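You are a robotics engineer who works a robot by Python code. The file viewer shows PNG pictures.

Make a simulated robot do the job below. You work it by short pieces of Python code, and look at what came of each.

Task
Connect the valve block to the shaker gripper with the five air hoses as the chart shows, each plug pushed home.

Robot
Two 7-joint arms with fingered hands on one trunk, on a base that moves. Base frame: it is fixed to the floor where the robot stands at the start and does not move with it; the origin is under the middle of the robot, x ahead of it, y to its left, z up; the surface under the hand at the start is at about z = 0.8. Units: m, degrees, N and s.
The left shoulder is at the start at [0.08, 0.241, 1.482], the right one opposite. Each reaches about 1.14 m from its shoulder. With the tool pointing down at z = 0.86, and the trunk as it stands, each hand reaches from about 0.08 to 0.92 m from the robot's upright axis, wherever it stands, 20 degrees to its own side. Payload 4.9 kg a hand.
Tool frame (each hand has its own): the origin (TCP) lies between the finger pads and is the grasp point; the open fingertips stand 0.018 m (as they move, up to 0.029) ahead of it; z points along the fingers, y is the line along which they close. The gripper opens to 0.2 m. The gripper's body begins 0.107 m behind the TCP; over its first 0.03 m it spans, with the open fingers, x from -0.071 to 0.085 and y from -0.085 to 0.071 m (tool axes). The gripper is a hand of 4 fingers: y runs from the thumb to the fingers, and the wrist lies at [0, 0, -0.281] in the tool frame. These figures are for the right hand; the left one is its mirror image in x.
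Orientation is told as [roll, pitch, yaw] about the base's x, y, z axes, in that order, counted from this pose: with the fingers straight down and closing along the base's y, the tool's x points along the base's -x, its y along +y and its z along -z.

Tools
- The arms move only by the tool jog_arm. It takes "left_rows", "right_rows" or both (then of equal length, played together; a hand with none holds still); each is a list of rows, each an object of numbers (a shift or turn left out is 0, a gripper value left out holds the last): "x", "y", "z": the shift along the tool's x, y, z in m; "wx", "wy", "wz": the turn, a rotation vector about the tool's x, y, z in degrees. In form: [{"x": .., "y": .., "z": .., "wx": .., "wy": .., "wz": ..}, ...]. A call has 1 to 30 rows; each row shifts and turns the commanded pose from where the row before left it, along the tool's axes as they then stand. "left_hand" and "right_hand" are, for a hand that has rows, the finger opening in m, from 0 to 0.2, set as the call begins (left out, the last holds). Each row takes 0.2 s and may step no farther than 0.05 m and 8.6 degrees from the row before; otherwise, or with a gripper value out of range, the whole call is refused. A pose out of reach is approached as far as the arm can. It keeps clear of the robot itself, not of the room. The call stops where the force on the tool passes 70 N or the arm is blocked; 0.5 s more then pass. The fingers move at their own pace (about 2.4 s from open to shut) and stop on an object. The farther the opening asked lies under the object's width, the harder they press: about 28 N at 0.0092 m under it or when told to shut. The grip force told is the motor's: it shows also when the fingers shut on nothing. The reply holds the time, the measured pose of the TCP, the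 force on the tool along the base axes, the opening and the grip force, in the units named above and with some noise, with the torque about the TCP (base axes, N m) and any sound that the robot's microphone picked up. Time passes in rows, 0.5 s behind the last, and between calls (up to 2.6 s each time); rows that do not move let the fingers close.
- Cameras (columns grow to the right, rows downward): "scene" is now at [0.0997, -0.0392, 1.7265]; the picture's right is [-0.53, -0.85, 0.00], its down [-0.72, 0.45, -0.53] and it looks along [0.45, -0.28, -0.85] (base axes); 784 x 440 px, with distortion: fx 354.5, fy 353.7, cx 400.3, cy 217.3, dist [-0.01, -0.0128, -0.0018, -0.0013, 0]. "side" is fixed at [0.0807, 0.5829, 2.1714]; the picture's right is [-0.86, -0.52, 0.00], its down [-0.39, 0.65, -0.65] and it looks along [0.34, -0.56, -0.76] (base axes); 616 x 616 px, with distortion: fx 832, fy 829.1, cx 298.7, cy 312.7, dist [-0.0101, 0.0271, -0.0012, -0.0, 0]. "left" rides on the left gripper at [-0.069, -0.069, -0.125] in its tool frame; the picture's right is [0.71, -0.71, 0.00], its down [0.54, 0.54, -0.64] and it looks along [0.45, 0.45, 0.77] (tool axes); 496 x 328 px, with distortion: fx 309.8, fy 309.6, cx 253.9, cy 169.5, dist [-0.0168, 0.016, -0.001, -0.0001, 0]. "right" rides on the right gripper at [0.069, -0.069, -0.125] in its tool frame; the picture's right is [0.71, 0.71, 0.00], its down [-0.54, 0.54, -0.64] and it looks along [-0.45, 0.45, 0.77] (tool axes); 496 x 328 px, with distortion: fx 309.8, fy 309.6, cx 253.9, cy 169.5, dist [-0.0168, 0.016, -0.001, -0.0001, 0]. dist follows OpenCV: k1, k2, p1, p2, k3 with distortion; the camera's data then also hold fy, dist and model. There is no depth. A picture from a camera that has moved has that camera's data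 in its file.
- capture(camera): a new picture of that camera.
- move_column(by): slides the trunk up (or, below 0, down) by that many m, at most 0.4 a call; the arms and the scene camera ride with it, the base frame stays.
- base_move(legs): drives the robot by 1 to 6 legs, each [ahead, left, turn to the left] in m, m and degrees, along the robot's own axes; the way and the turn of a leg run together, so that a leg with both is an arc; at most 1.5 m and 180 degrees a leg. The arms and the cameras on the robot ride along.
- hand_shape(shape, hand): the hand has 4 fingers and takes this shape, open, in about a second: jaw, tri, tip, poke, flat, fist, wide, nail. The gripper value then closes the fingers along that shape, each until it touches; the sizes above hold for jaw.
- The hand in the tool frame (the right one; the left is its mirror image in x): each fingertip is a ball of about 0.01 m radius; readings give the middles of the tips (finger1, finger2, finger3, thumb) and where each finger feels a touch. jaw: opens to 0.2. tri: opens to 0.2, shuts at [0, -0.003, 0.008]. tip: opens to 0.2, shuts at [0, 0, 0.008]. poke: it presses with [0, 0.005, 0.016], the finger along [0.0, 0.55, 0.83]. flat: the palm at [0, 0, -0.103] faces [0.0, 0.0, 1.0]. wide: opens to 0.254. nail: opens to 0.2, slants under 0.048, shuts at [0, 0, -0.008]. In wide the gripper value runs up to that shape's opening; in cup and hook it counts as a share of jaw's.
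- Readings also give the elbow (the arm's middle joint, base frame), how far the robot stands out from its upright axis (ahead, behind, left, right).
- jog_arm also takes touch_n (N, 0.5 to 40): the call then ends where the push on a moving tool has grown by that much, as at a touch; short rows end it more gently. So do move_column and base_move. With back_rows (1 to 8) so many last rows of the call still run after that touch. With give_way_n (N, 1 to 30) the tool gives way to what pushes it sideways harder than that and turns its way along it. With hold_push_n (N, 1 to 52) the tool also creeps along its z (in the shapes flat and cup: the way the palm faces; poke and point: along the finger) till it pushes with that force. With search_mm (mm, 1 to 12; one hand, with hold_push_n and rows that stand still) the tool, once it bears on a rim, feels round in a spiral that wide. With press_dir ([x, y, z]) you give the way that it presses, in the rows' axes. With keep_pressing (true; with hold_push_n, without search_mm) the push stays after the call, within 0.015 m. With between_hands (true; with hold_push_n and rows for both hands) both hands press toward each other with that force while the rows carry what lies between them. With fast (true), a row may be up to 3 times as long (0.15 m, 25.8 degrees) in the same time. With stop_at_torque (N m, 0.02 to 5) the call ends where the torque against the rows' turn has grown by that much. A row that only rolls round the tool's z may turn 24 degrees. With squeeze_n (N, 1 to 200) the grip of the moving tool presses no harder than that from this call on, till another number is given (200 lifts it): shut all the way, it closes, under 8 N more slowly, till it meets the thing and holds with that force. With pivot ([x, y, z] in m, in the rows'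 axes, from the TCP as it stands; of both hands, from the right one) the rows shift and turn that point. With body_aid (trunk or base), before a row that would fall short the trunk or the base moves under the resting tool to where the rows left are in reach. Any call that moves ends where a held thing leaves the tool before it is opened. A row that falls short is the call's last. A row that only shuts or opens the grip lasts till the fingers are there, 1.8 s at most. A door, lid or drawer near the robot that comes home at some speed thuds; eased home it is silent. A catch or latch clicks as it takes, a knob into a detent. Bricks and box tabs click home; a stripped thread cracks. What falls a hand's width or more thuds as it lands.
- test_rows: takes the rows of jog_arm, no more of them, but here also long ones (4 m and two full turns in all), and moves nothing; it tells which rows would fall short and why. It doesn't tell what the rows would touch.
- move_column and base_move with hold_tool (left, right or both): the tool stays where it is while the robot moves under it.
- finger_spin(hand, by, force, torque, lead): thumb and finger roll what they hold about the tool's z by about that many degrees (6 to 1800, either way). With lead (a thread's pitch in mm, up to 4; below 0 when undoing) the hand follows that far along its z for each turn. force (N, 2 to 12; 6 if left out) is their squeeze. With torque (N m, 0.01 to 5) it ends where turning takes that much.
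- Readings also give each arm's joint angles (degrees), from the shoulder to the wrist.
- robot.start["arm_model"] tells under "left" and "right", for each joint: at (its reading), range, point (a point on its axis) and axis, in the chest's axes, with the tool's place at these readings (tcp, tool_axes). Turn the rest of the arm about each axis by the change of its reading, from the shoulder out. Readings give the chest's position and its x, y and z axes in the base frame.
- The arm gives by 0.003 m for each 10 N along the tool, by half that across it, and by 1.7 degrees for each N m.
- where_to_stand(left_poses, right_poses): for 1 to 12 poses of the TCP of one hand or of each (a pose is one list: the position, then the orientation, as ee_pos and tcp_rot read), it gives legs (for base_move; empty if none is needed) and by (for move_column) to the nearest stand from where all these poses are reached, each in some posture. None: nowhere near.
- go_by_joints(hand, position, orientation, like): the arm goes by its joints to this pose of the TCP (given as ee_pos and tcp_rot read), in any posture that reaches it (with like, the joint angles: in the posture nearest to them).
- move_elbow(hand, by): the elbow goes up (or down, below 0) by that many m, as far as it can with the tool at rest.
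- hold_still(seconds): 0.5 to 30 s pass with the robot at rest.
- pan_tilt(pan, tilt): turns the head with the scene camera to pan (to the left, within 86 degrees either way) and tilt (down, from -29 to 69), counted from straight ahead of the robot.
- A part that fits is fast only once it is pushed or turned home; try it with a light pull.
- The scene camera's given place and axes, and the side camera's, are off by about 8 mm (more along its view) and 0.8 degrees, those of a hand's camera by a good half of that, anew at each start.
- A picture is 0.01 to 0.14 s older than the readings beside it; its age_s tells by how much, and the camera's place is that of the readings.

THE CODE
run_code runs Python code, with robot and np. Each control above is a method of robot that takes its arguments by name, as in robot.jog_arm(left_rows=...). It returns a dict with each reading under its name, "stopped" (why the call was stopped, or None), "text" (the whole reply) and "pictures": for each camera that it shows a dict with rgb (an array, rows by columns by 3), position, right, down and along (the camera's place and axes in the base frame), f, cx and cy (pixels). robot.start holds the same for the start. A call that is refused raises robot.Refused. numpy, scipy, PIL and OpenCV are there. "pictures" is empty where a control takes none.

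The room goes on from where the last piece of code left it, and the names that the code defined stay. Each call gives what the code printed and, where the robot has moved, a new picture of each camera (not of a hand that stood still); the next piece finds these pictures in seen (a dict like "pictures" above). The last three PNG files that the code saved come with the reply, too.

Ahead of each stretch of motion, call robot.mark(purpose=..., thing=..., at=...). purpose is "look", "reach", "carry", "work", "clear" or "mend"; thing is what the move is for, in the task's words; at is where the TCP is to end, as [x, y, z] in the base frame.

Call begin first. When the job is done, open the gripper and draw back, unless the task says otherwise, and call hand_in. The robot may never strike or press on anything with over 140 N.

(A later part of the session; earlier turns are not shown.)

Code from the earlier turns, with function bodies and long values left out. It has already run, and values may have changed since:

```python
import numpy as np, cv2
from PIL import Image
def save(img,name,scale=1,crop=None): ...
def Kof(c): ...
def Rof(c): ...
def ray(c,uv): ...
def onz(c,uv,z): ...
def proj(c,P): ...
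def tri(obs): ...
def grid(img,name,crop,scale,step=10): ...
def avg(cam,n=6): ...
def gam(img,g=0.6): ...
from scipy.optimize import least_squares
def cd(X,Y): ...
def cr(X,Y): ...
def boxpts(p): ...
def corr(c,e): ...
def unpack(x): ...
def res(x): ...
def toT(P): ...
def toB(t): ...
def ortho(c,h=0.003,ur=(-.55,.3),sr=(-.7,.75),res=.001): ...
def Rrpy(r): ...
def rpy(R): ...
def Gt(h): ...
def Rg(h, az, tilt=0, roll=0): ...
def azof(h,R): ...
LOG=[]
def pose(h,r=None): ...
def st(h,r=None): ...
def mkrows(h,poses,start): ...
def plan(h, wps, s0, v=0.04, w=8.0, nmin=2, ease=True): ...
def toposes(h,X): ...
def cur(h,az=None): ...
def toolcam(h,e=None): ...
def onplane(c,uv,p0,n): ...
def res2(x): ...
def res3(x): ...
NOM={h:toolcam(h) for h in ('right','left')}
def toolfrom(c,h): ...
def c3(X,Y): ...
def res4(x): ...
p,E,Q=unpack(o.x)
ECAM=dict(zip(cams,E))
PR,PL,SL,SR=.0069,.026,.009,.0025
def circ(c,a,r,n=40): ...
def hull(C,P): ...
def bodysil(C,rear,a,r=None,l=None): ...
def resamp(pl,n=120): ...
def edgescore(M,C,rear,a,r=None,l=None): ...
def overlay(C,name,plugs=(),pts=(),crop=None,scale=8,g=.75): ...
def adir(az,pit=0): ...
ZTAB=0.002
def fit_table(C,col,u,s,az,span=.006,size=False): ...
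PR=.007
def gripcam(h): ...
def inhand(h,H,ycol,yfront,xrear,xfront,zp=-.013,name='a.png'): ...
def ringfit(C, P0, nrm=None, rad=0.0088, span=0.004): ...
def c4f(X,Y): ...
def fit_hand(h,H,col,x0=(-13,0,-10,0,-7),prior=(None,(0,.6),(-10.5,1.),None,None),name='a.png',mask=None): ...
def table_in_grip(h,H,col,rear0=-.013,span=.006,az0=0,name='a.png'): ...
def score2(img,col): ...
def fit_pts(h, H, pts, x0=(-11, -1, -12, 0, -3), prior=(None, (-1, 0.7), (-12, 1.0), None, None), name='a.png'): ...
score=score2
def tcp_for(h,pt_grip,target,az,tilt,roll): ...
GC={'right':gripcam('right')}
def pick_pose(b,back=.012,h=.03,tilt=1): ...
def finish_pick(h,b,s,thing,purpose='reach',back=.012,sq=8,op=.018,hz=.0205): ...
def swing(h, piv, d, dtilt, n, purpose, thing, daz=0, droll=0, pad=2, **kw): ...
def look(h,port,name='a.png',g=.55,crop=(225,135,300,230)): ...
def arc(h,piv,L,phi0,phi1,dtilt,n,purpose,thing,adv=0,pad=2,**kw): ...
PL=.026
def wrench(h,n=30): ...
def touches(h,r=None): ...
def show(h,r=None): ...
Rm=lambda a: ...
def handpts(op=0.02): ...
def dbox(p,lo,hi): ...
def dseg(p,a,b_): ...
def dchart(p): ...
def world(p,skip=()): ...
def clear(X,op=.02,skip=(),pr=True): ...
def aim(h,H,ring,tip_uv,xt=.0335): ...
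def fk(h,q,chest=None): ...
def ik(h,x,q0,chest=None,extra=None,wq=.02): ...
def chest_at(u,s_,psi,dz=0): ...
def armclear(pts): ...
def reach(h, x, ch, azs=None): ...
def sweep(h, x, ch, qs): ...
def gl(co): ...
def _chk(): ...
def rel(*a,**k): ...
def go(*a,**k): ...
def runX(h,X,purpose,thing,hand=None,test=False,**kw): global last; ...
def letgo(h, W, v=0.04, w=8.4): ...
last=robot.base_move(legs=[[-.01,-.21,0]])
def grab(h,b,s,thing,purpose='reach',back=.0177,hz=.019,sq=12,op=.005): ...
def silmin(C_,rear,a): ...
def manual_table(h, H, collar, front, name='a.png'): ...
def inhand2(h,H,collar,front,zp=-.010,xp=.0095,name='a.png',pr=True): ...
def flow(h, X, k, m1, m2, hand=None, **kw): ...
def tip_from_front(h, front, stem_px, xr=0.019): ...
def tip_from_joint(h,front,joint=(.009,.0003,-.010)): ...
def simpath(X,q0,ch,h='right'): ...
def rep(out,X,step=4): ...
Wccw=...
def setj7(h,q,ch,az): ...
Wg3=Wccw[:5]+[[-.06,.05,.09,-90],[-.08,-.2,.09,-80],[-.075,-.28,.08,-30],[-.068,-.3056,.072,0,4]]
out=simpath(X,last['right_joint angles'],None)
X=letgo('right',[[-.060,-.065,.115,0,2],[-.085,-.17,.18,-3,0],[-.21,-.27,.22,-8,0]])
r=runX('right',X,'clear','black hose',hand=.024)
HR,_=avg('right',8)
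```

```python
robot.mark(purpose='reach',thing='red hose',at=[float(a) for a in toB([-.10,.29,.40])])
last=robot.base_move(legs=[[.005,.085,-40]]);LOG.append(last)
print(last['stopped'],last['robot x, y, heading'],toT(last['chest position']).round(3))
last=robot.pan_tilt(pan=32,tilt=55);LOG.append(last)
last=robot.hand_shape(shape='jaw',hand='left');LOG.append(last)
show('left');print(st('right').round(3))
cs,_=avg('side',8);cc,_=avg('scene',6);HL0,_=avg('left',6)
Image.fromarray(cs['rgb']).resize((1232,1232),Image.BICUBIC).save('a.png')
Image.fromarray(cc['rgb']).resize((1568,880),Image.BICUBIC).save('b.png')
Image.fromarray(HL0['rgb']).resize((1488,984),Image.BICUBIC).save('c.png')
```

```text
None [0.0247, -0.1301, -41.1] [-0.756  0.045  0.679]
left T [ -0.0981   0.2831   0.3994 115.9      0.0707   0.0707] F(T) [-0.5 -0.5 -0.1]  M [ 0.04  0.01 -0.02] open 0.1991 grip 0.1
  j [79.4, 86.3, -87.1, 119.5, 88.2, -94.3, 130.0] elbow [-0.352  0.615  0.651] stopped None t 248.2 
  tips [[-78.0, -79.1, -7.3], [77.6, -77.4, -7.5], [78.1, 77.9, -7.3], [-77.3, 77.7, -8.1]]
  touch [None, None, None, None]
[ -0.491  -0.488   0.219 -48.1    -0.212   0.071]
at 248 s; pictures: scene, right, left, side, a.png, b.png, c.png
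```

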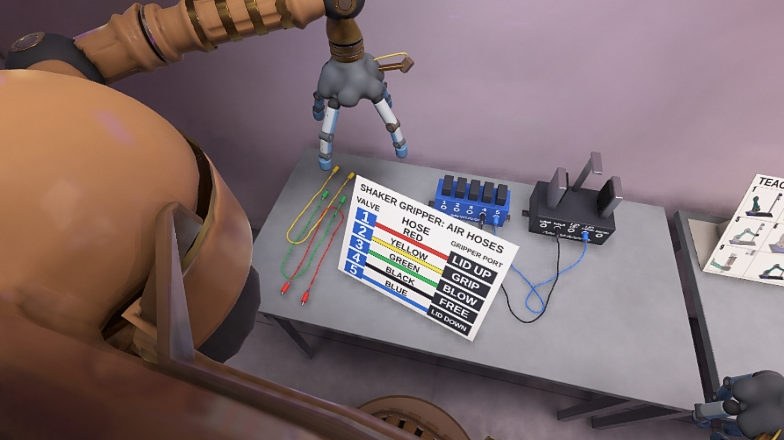

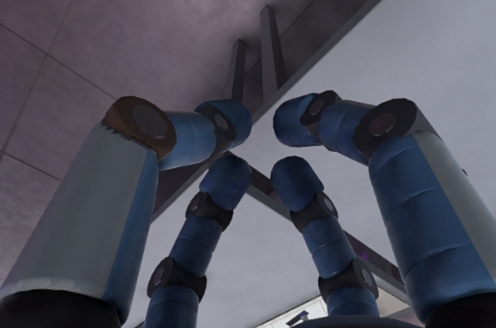

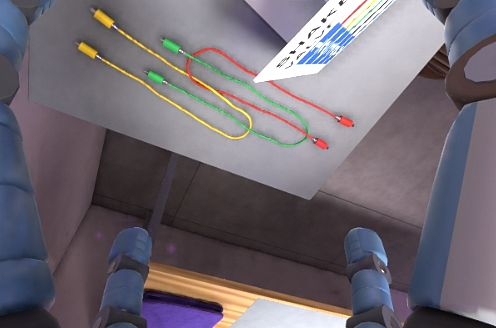

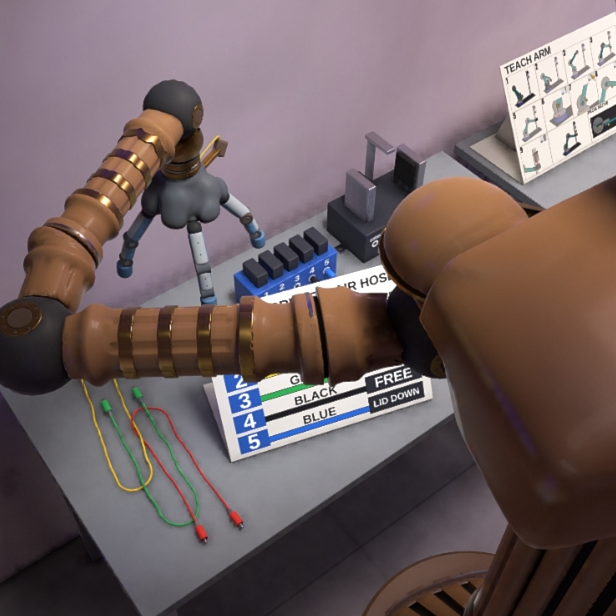

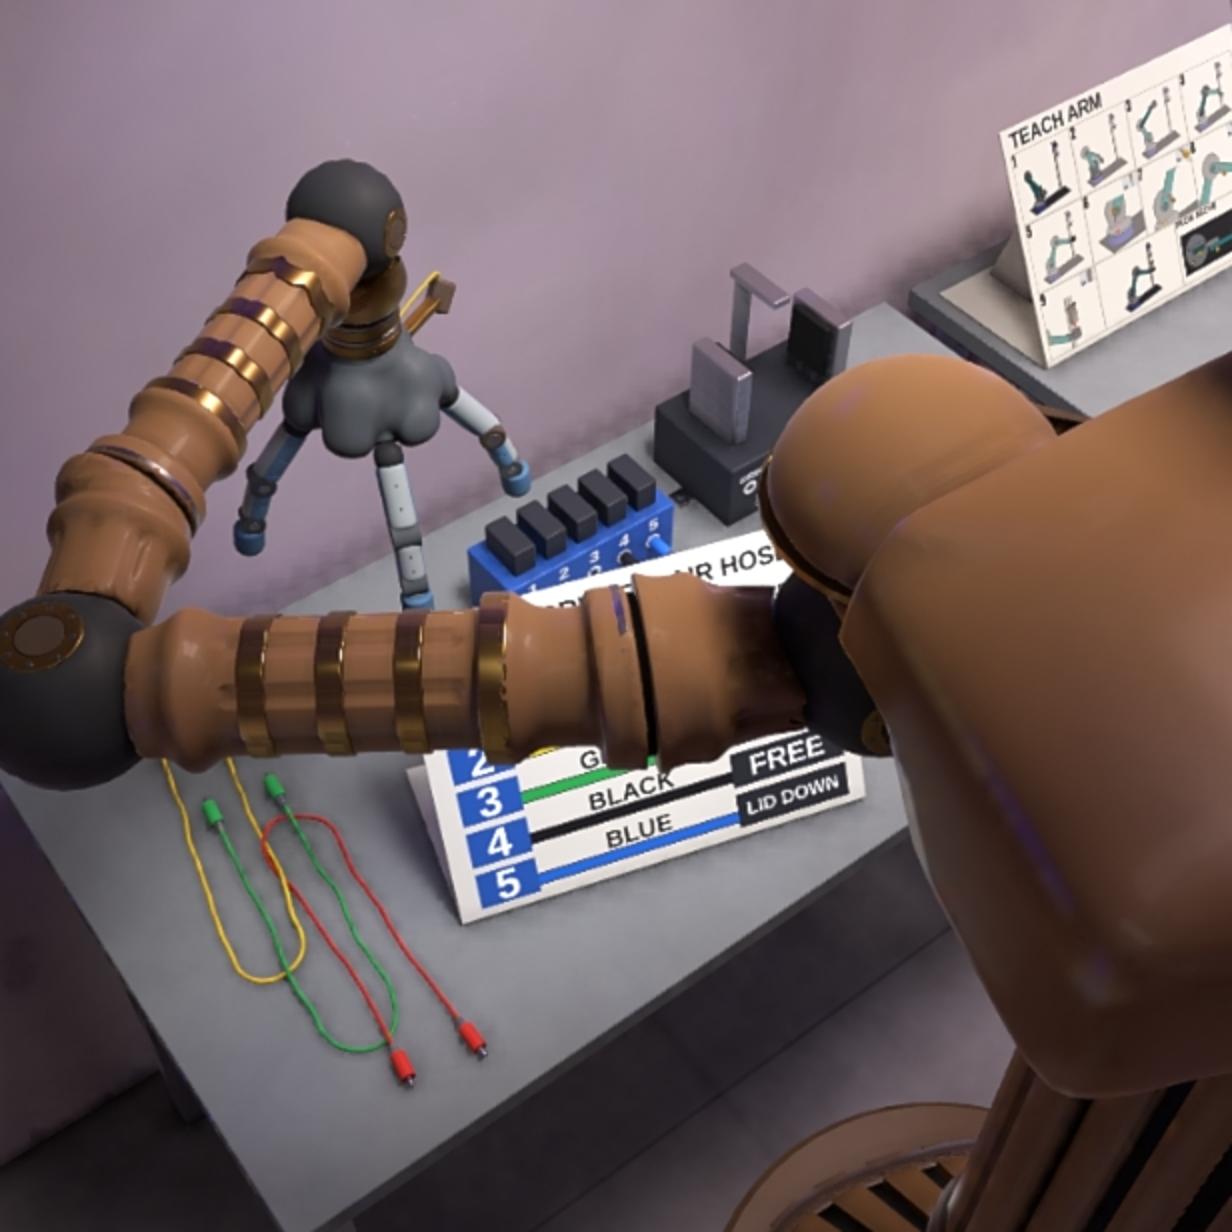

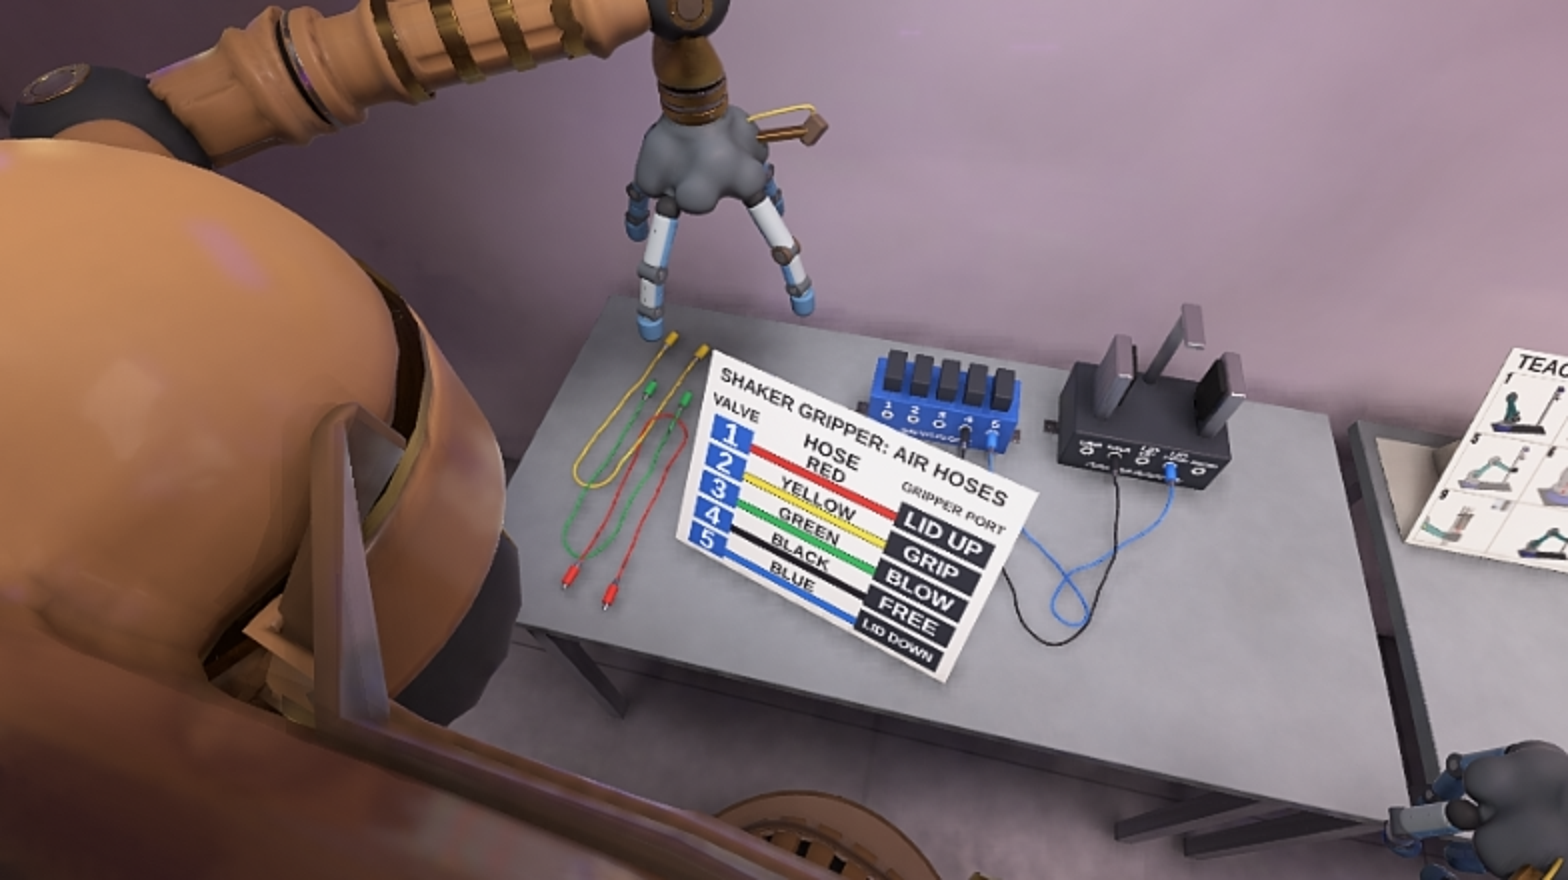

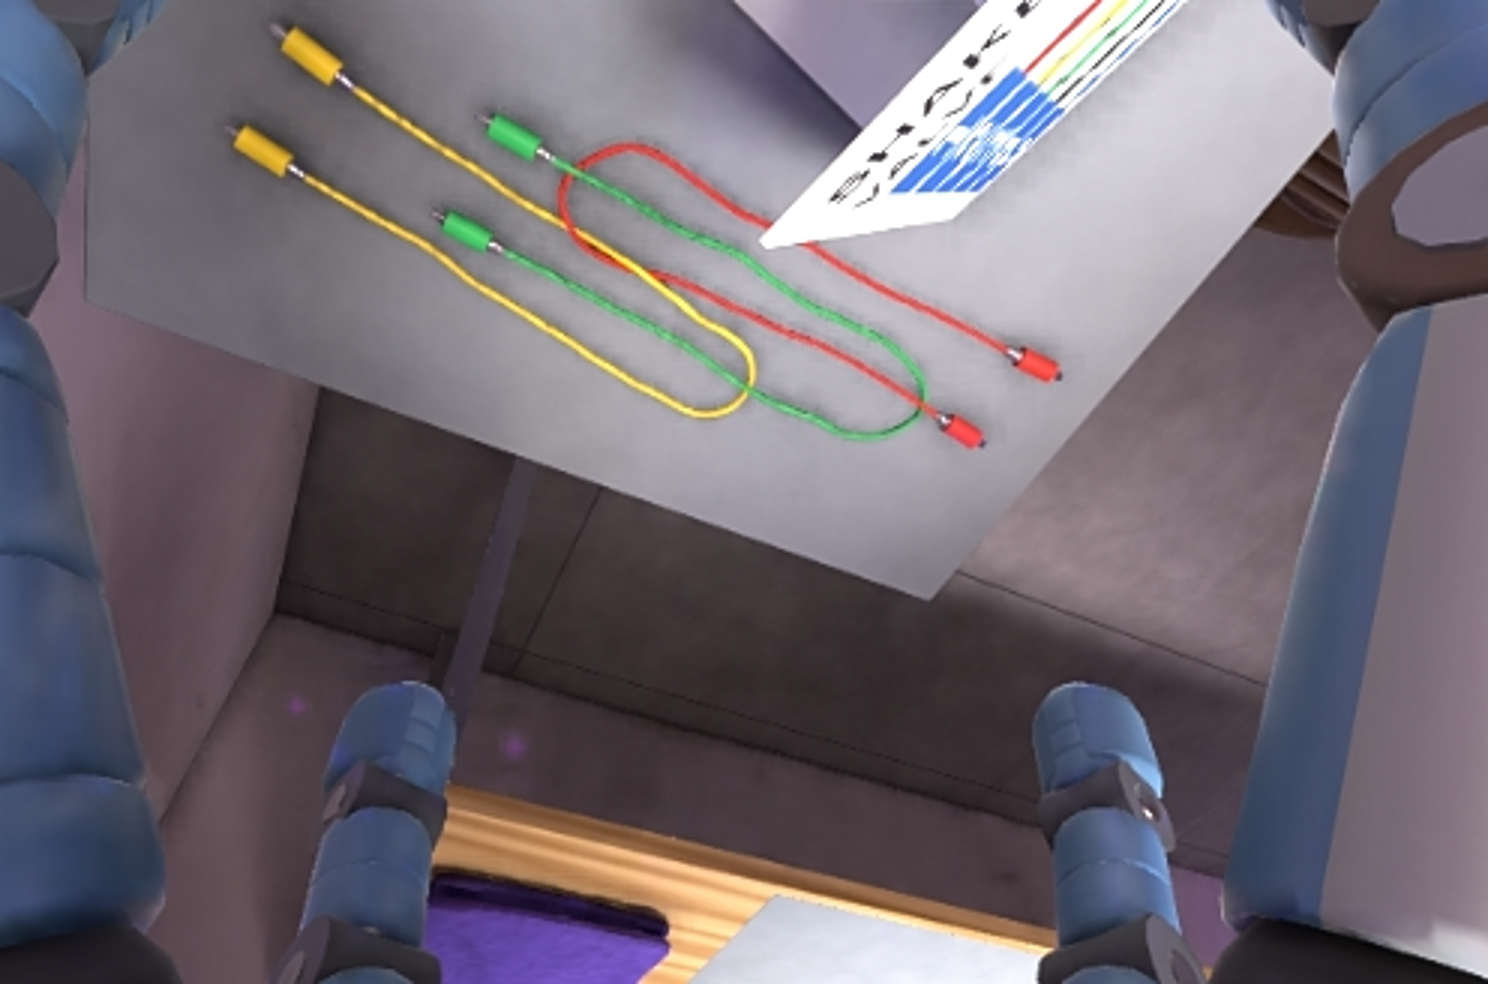

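```python
grid(HL0['rgb'],'a.png',(150,30,360,160),7)
from scipy import ndimage as ndi
def blobs(C,col,thr,k=2,roi=None):
    M=score(C['rgb'],col);m=ndi.binary_opening(M>thr,np.ones((k,k)));lab,n=ndi.label(m);out=[]
    for i in range(1,n+1):
        mm=ndi.binary_dilation(lab==i,iterations=1)&(M>thr*.6);y,x=np.nonzero(mm)
        if (lab==i).sum()>25: out.append((x.mean(),y.mean(),len(x)))
    return out
Cs=corr(cs,ECAM['side'])
for col in ('red','green','yellow'):
    for nm,C,k in (('left',HL0,5),('side',Cs,5)):
        for x,y,n in blobs(C,col,.15,k):
            t=toT(onz(C,(x,y),.8+ZTAB+PR))
            if .35<t[1]<.55 and n<400: print(col,nm,round(x,1),round(y,1),n,t.round(4))
print(PL,SL,PR,SR,ZTAB)
```

```text
red left 103.5 18.4 221 [0.0947 0.4121 0.009 ]
red left 87.1 49.6 192 [0.1116 0.4732 0.009 ]
red left 200.0 83.5 142 [-0.0754  0.448   0.009 ]
red left 220.4 93.1 71 [-0.1147  0.4493  0.009 ]
red left 345.4 121.4 147 [-0.3535  0.3988  0.009 ]
red left 320.9 143.7 127 [-0.3403  0.4635  0.009 ]
red side 70.1 323.1 173 [0.2322 0.4258 0.009 ]
red side 235.4 517.5 154 [-0.3577  0.3983  0.009 ]
red side 200.7 531.6 153 [-0.3436  0.4626  0.009 ]
green left 170.7 45.2 181 [-0.0102  0.4062  0.009 ]
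green left 155.0 76.7 156 [-0.0008  0.4702  0.009 ]
green side 136.4 392.2 84 [-0.0116  0.4028  0.009 ]
green side 105.5 405.0 89 [-0.0022  0.4672  0.009 ]
yellow left 103.2 18.1 239 [0.0952 0.412  0.009 ]
yellow left 87.3 49.8 214 [0.1112 0.4733 0.009 ]
yellow left 200.9 83.5 109 [-0.0769  0.4473  0.009 ]
yellow left 220.1 93.9 66 [-0.1149  0.451   0.009 ]
yellow left 345.6 121.7 111 [-0.3541  0.3991  0.009 ]
yellow left 320.9 143.5 85 [-0.3403  0.4631  0.009 ]
yellow side 69.4 322.9 121 [0.2335 0.4269 0.009 ]
yellow side 235.3 517.2 110 [-0.3571  0.398   0.009 ]
yellow side 200.8 531.5 113 [-0.3436  0.4623  0.009 ]
0.026 0.009 0.007 0.0025 0.002
at 248 s; pictures: a.png
```

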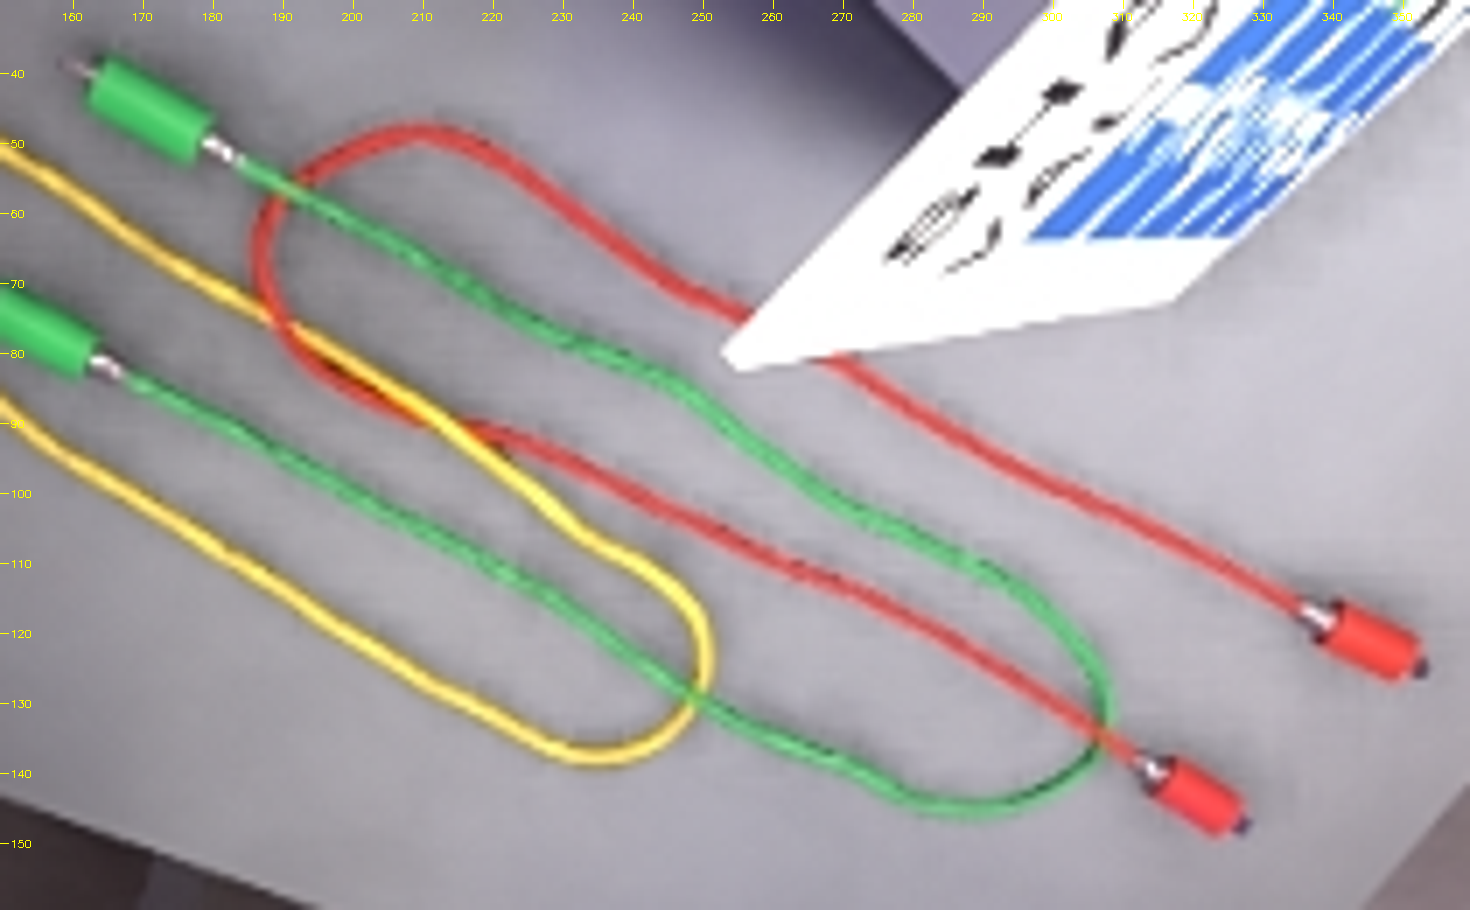

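```python
b=fit_table(HL0,'red',-.341,.399,180,span=.004)
for p in [(337,117),(320,109),(300,100)]: print(toT(onz(HL0,p,.805)).round(4))
b2=fit_table(Cs,'red',-.345,.399,180,span=.004)
s0=st('left')
W=[[-.19,.42,.36,20],[-.27,.47,.22,-100],[-.305,.425,.10,-162],[-.319,.401,.045,-175]]
X=plan('left',W,s0,.04,14);print(len(X))
clear(X[:10],.2);clear(X[10:],.08)
X2=plan('left',W,s0,.04,6)
out=simpath(X2,last['left_joint angles'],None,'left');rep(out,X2,6)
```

```text
plug rear u,s,az [-339.5   398.51  178.18] score 0.295
[-0.3352  0.3995  0.005 ]
[-0.2961  0.3993  0.005 ]
[-0.2524  0.3999  0.005 ]
plug rear u,s,az [-343.54  397.99  178.55] score 0.218
24
{}
{'chart': (np.float64(36.7), 'RLdistal', 13), 'table': (np.float64(28.0), 'FLdistal', 13)}
0 [ -0.1    0.29   0.4  113.52] [ 80.  86. -87. 119.  88. -94. 127.] err 0.0 0.0 elbow [-0.35  0.62  0.65] clr 0.29
6 [-0.14  0.35  0.39 79.03] [ 89.  86. -89. 124.  87. -93.  87.] err 0.0 0.0 elbow [-0.42  0.65  0.65] clr 0.327
12 [-0.17  0.4   0.37 43.34] [ 98.  86. -91. 126.  86. -91.  46.] err 0.0 0.0 elbow [-0.48  0.68  0.65] clr 0.36
18 [-0.2   0.43  0.35  7.66] [103.  86. -95. 129.  84. -89.   7.] err 0.0 0.0 elbow [-0.52  0.69  0.65] clr 0.353
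24 [ -0.22   0.45   0.32 -28.02] [ 105.   98. -107.  130.   85.  -72.  -29.] err 0.0 0.0 elbow [-0.54  0.69  0.73] clr 0.337
30 [ -0.25   0.46   0.27 -63.7 ] [ 105.  101. -116.  130.   81.  -63.  -65.] err 0.0 0.0 elbow [-0.54  0.69  0.75] clr 0.313
36 [ -0.27   0.47   0.22 -99.39] [ 104.  100. -125.  130.   75.  -57.  -98.] err 0.0 0.0 elbow [-0.53  0.69  0.74] clr 0.287
42 [  -0.29    0.45    0.16 -135.07] [  99.   98. -134.  129.   66.  -51. -126.] err 0.0 0.0 elbow [-0.5   0.68  0.72] clr 0.25
48 [  -0.31    0.41    0.07 -169.9 ] [  92.   90. -145.  125.   51.  -48. -147.] err 0.0 0.0 elbow [-0.45  0.67  0.65] clr 0.198
50 [  -0.32    0.4     0.04 -175.  ] [  93.   85. -145.  123.   48.  -51. -152.] err 0.0 0.0 elbow [-0.46  0.67  0.61] clr 0.187
at 248 s; pictures: none, as the robot has not moved
```

```python
W=[[-.19,.42,.36,20],[-.27,.47,.22,-100],[-.305,.425,.10,-162],[-.318,.399,.045,-178]]
X=plan('left',W,s0,.04,13)
r=runX('left',X,'reach','red hose',hand=.024,fast=True)
HL,_=avg('left',8);Image.fromarray(gam(HL['rgb'],.8)).resize((992,656),Image.BICUBIC).save('a.png');LREF=r
```

```text
left T [  -0.3178    0.3987    0.045  -177.9999   -0.       -0.1414] F(T) [-0.2 -0.7 -0.5]  M [ 0.05 -0.02  0.04] open 0.0235 grip 0.0
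  j [90.5, 87.6, -146.8, 124.4, 46.9, -48.4, -151.6] elbow [-0.443  0.664  0.624] stopped None t 253.9 
  tips [[-14.8, -14.1, -8.3], [15.8, -15.2, -8.3], [14.5, 14.8, -8.5], [-15.3, 14.3, -7.5]]
  touch [None, None, None, None]
at 254 s; pictures: scene, left, side, a.png
```

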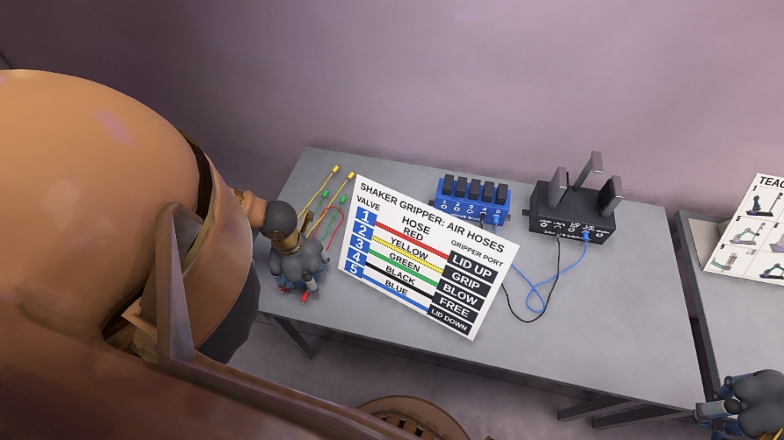

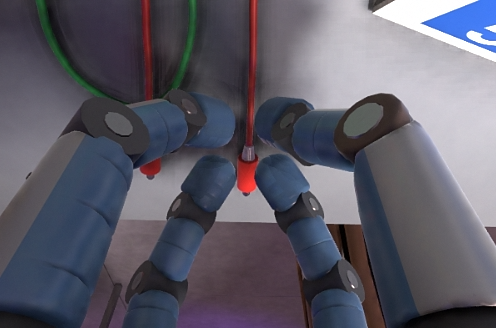

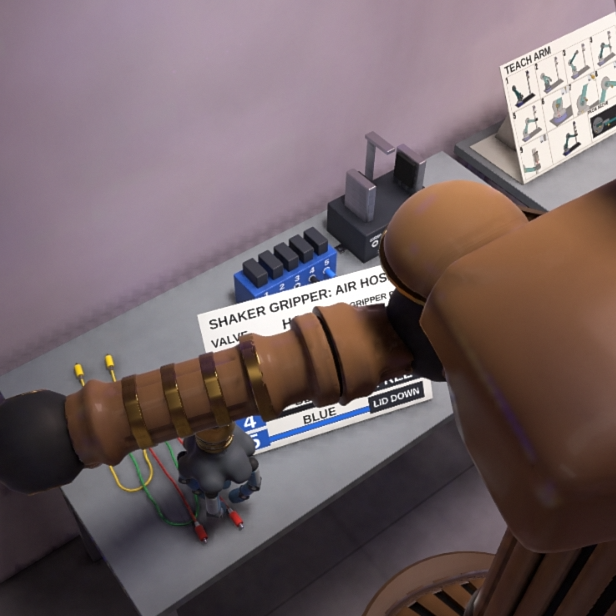

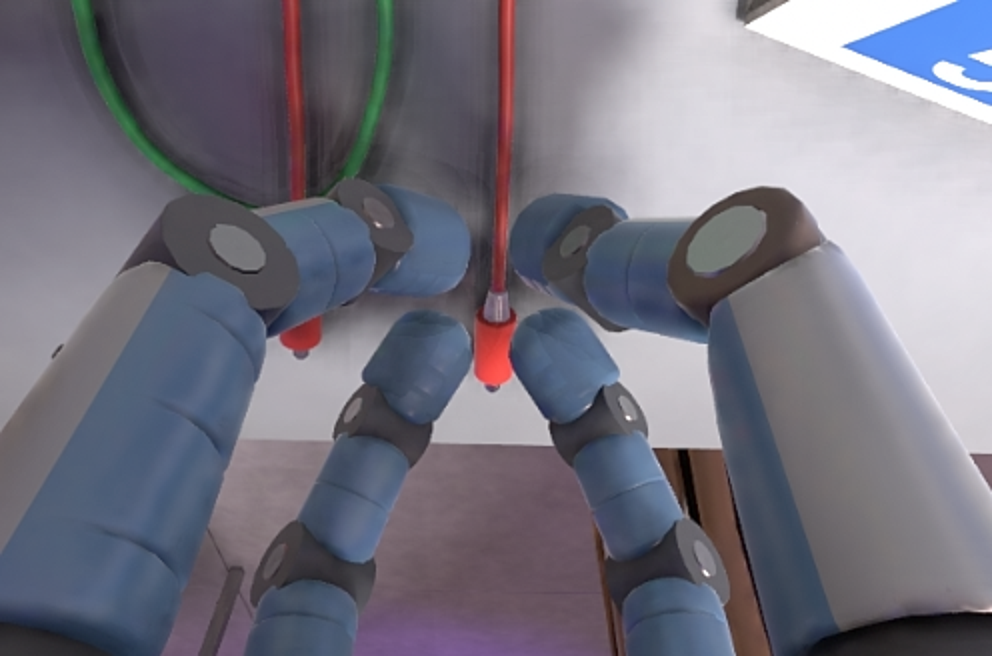

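```python
cand=[(i,l['right_opening'],l['time_s']) for i,l in enumerate(LOG) if 'right' in l.get('pictures',{}) and l.get('right_shape')=='jaw' and .022<l['right_opening']<.0255]
print(cand)
def mir(im):
    M=np.array([[-1,0,2*253.9],[0,1,0]],float);return cv2.warpAffine(im,M,(496,328),flags=cv2.INTER_CUBIC)
A=mir(HR['rgb']);Bm=HL['rgb']
def nrm(im):
    g=np.log(im.astype(float).mean(2)+12);gx=ndi.gaussian_gradient_magnitude(g,.7);return np.clip(gx/.10,0,1)
ov=np.stack([nrm(A),nrm(Bm),nrm(Bm)],2)*255
grid(ov.astype('u1'),'a.png',(0,80,496,328),3,20)
grid(gam(A,.7),'b.png',(0,80,496,328),3,20);grid(gam(Bm,.8),'c.png',(0,80,496,328),3,20)
print(GC['right']['position'],GC['right']['along'],GC['right']['right'],GC['right'].keys());print(NOM['left'])
```

```text
[]
[-0.1031 -0.0032  0.13  ] [ 0.6435 -0.0059 -0.7654] [ 0.0037  1.     -0.0046] dict_keys(['position', 'right', 'down', 'along', 'f', 'cx', 'cy', 'fy', 'dist', 'model', 'age_s', 'rgb'])
{'position': array([-0.069, -0.069, -0.125]), 'right': array([ 0.7071, -0.7071,  0.    ]), 'down': array([ 0.5417,  0.5417, -0.6428]), 'along': array([0.4545, 0.4545, 0.766 ]), 'f': 309.8, 'cx': 253.9, 'cy': 169.5, 'fy': 309.6, 'dist': array([-0.0168,  0.016 , -0.001 , -0.0001,  0.    ]), 'model': 'radial', 'age_s': 0.026, 'rgb': array([[[ 67,  82, 109],
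        [ 67,  82, 109],
        [ 66,  79, 106],
        ...,
        [ 68,  75,  94],
        [ 69,  75,  94],
        [ 69,  76,  95]],

       [[ 67,  82, 109],
        [ 67,  81, 108],
        [ 65,  79, 106],
        ...,
        [ 69,  75,  94],
        [ 69,  75,  94],
        [ 69,  76,  95]],

       [[ 67,  82, 109],
        [ 67,  81, 109],
        [ 66,  80, 106],
        ...,
        [ 69,  75,  94],
        [ 68,  75,  94],
        [ 69,  76,  94]],

       ...,

       [[ 26,  22,  24],
        [ 27,  23,  25],
        [ 28,  24,  27],
        ...,
        [ 29,  28,  30],
        [ 69,  68,  70],
        [ 87,  85,  88]],

       [[ 28,  24,  26],
        [ 27,  23,  26],
        [ 28,  24,  27],
        ...,
        [  3,   1,   2],
        [ 10,   8,  10],
        [ 18,  15,  17]],

       [[ 28,  25,  26],
        [ 27,  24,  26],
        [ 28,  23,  26],
        ...,
        [  8,   6,   6],
        [  6,   4,   5],
        [  6,   3,   4]]], shape=(328, 496, 3), dtype=uint8)}
at 254 s; pictures: a.png, b.png, c.png
```

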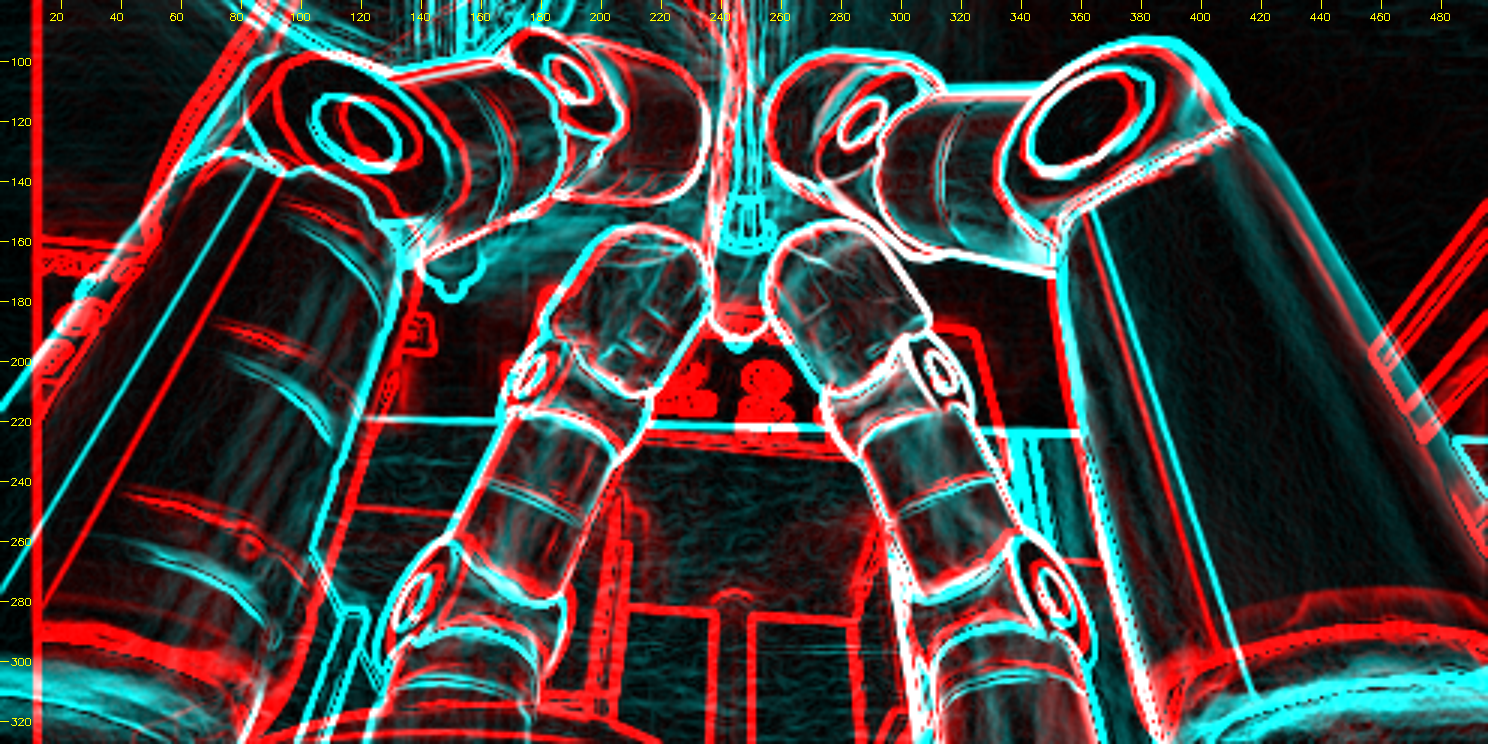

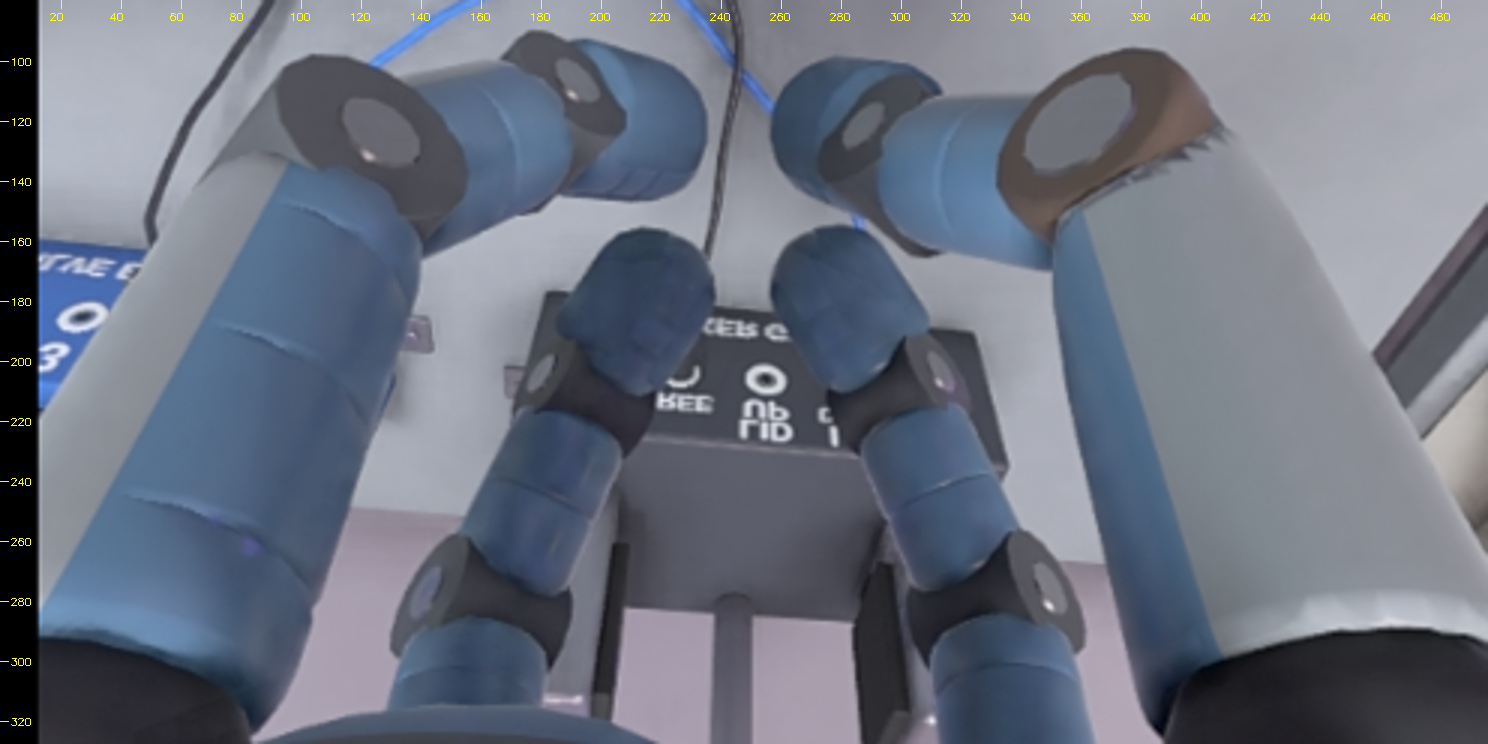

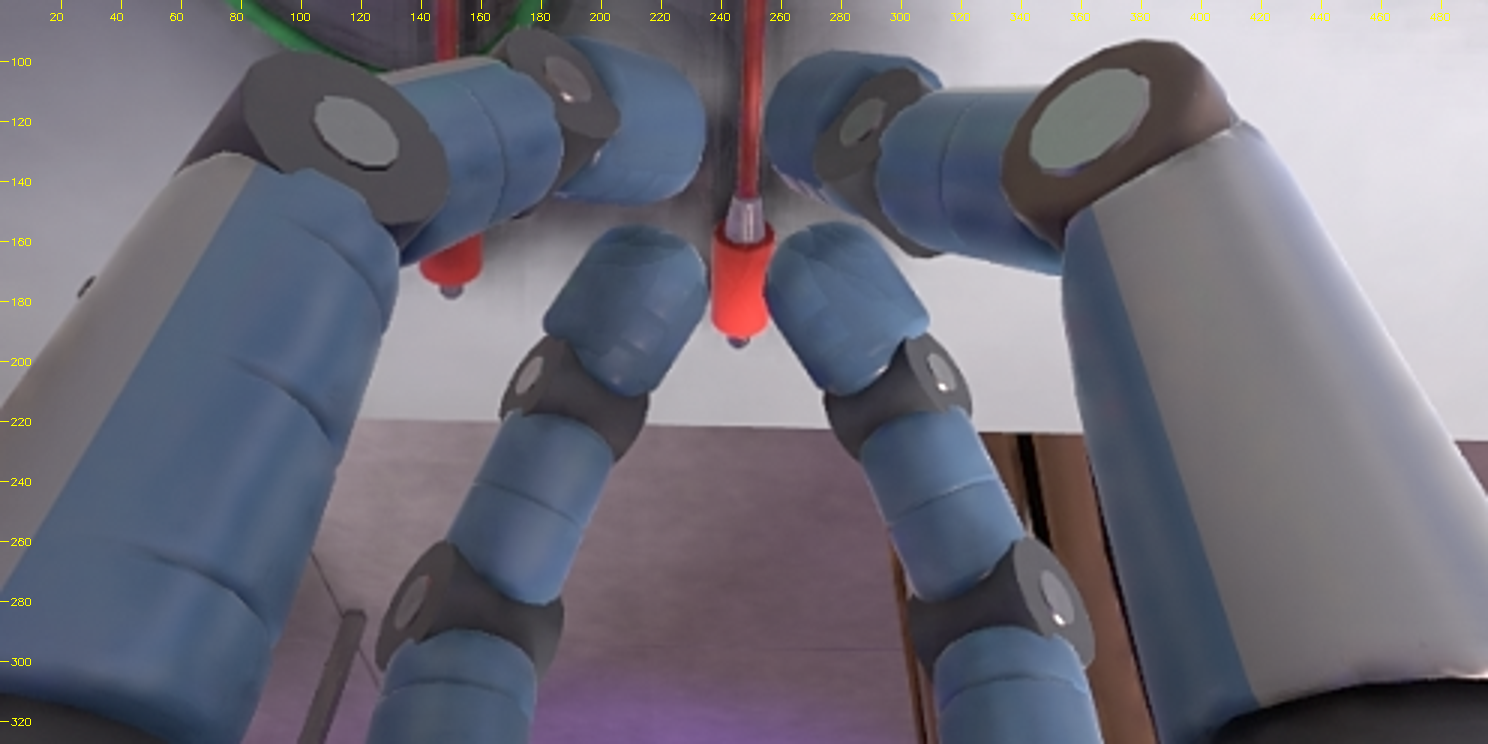

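```python
F=[((381,131),(356,131),.046),((1078,124),(1089,120),.046),((574,79),(566,78),.010),((864,126),(862,123),.010),((541,373),(529,376),.010),((940,371),(941,371),.010),((426,593),(410,601),.046),((1047,588),(1056,597),.046),((1218,662),(1258,706),.092),((1083,208),(1094,207),.055),((288,165),(256,165),.055),((648,228),(641,226),-.012),((828,226),(828,222),-.012)]
cv=lambda p:np.array([(p[0]+.5)/3-.5,(p[1]+.5)/3-.5+80])
P3=[];UV=[]
for a,b_,z in F:
    p=cv(a);p[0]=2*253.9-p[0];g=onplane(GC['right'],p,[0,0,z],np.array([0,0,1.]));P3.append(g*[1,-1,1]);UV.append(cv(b_))
P3=np.array(P3);UV=np.array(UV);print((P3*1e3).round(0))
def gcam(h,e):
    c=corr(NOM[h],e);G=Gt(h)
    for k in ('position','right','down','along'): c[k]=c[k]@G
    return c
print('check',gcam('right',ECAM['right'])['position'],GC['right']['position'])
def f(x): return np.r_[((proj(gcam('left',x/1e3),P3)-UV)/.7).ravel(),x[:3]/[4,4,7],x[3:]/8]
o=least_squares(f,np.zeros(6));print(o.x.round(2));print((o.fun[:-6]*.7).reshape(-1,2).round(1).tolist());print(np.sqrt(np.diag(np.linalg.inv(o.jac.T@o.jac))).round(2))
ECAM['left']=o.x/1e3;GC['left']=gcam('left',ECAM['left']);print(GC['left']['position'],GC['left']['along'])
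fit_table(corr(HL0,ECAM['left']),'red',-.341,.399,180,span=.004)
b,c,s=table_in_grip('left',HL,'red',rear0=.022)
```

```text
[[-51. -36.  46.]
 [-52.  37.  46.]
 [-38. -23.  10.]
 [-30.  19.  10.]
 [ 23. -37.  10.]
 [ 22.  37.  10.]
 [ 38. -52.  46.]
 [ 37.  52.  46.]
 [-28.  42.  92.]
 [-48.  36.  55.]
 [-53. -42.  55.]
 [  6. -18. -12.]
 [  5.  17. -12.]]
check [-0.1031 -0.0032  0.13  ] [-0.1031 -0.0032  0.13  ]
[ 3.14 -2.49 -1.74 -9.75  9.41  2.96]
[[-0.6, -0.4], [1.9, 0.3], [-1.2, -1.6], [1.2, -0.5], [0.8, 0.3], [0.8, 0.9], [0.8, 1.8], [-0.4, 0.5], [-2.8, -2.3], [2.3, 1.2], [-1.1, 0.7], [0.2, 0.2], [-0.2, 0.7]]
[0.28 0.23 0.15 1.98 2.22 1.56]
[-0.1006  0.0031  0.1247] [ 0.6502  0.0094 -0.7597]
plug rear u,s,az [-350.89  397.59  178.43] score 0.298
plug rear u,s,az [-346.53  397.37 -180.57] score 0.201
tool [  -0.3184    0.399     0.0466 -177.934    -0.0049   -0.1147] centre in grip frame [ 41.1   0.1 -37.6] yaw -2.6
at 254 s; pictures: a.png
```

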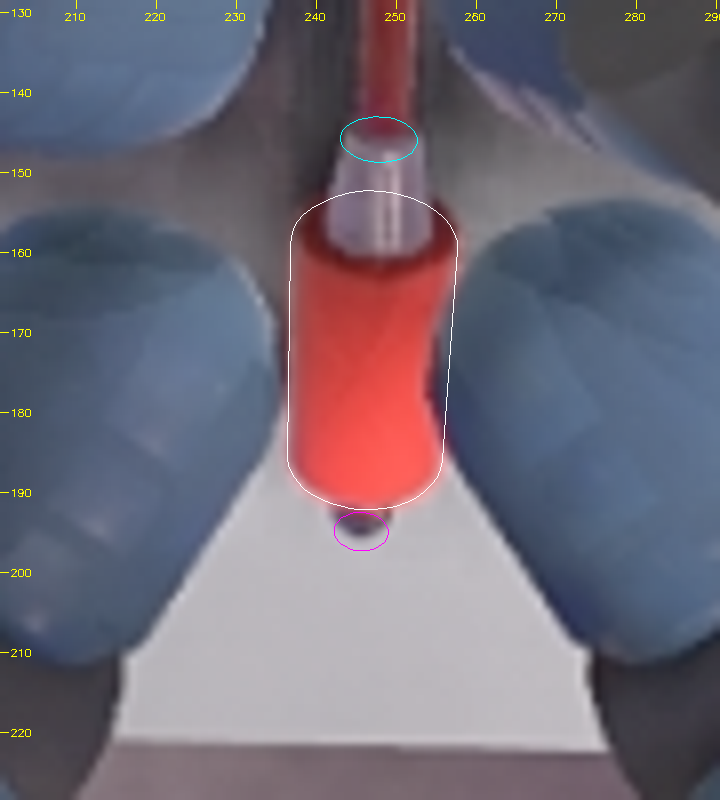

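```python
farpx=np.array([(345.4,121.4),(320.9,143.7),(170.7,45.2),(155.0,76.7),(103.2,18.1),(87.3,49.8)])
sideT=np.array([(-.3570,.3985),(-.3436,.4626),(-.0116,.4028),(-.0022,.4672),(.093,.409),(.109,.471)])
# exact centre pixels of the right red plug from the silhouette fits
Cf=corr(HL0,ECAM['left']);bf=fit_table(Cf,'red',-.349,.398,180,span=.004);farpx[0]=proj(Cf,toB(np.r_[bf[:2],ZTAB+PR]+adir(bf[2])*.013))[0]
Cn=corr(HL,ECAM['left']);nearpx=proj(Cn,toB(c))[0];print(farpx[0],nearpx)
def f(x):
    e=x[:6]/1e3;dz=x[7:20];Pp=x[20:32].reshape(6,2)/1e3;off=x[32:34]/1e3;dn=x[34:37]/1e3;df=x[37:40]/1e3;rf=x[40:43]/1e3
    cam0=GC['right']['position']*[1,-1,1];k=(P3[:,2]+dz/1e3-cam0[2])/(P3[:,2]-cam0[2]);p=cam0+(P3-cam0)*k[:,None]
    p=p+np.c_[np.sign(p[:,:2]),np.zeros(len(p))]*((.105-p[:,2])/.115*x[6]/1e3*.354)[:,None]
    r=[((proj(gcam('left',e),p)-UV)/.6).ravel(),x[:3]/[4,4,7],x[3:6]/8,[(x[6]+.8)/.8],dz/4]
    W3=toB(np.c_[Pp,np.full(6,ZTAB+PR)])
    r+=[((proj(corr(corr(HL0,np.r_[0,0,0,rf]),e),W3+df)-farpx)/np.array([.25,.6,.6,.6,.6,.6])[:,None]).ravel(),(proj(corr(HL,e),W3[0]+dn)[0]-nearpx)/.4]
    r+=[((Pp-sideT-off)/np.array([1,1,1.5,1.5,3,3])[:,None]*1e3).ravel(),(x[32:34]-[2,0])/3,(x[34:37]-[0,0,.8])/.7,x[37:40]/.8,x[40:43]/2]
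    return np.concatenate(r)
x0=np.r_[o.x,0,np.zeros(13),sideT.ravel()*1e3,np.zeros(11)]
o2=least_squares(f,x0);x=o2.x;print(x[:7].round(2),'chi2',round(2*o2.cost,1),len(o2.fun)-len(x));print(np.sqrt(np.diag(np.linalg.inv(o2.jac.T@o2.jac)))[:7].round(2))
print(x[7:20].round(1));print(x[20:32].reshape(6,2).round(1).tolist(),x[32:].round(1));print((o2.fun[:26]*.6).reshape(-1,2).round(1).tolist())
ECAM['left']=x[:6]/1e3;GC['left']=gcam('left',ECAM['left']);print(GC['left']['position'],GC['left']['along'])
b,c,s=table_in_grip('left',HL,'red',rear0=.026)
cc,_=avg('scene',6);Cc=corr(cc,ECAM['scene']);overlay(Cc,'b.png',pts=[Q[k] for k in Q],crop=(425,180,625,250),scale=7)
```

```text
plug rear u,s,az [-350.89  397.58  178.42] score 0.298
[345.0037 121.3012] [246.6088 172.5811]
[ 3.6  -1.71 -1.95 -4.94  6.87  3.66 -1.11] chi2 43.4 40
[0.21 0.2  0.28 1.62 1.63 1.32 0.34]
[-0.2 -0.2 -1.1 -0.   1.6 -0.5 -0.9  0.5  9.  -1.6 -1.6  0.6  0. ]
[[-359.1, 397.5], [-346.4, 462.1], [-14.8, 403.1], [-5.4, 467.3], [90.2, 408.8], [106.2, 470.2]] [-2.5 -0.5  0.3 -0.   0.6 -0.7  0.1  0.   0.5 -2.9  0.3]
[[0.0, -0.7], [0.0, -0.3], [-0.5, -1.1], [-0.0, -0.1], [1.3, -0.0], [0.2, 0.4], [1.2, 1.4], [-0.7, 0.2], [-0.5, 0.1], [0.4, 0.3], [-0.2, 0.1], [0.8, -0.2], [-1.0, 0.2]]
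[-0.1001  0.0036  0.1254] [ 0.6466  0.0069 -0.7628]
plug rear u,s,az [-346.17  397.38 -180.88] score 0.201
tool [  -0.3184    0.399     0.0466 -177.934    -0.0049   -0.1147] centre in grip frame [ 40.8   0.  -37.6] yaw -2.9
at 254 s; pictures: a.png, b.png
```

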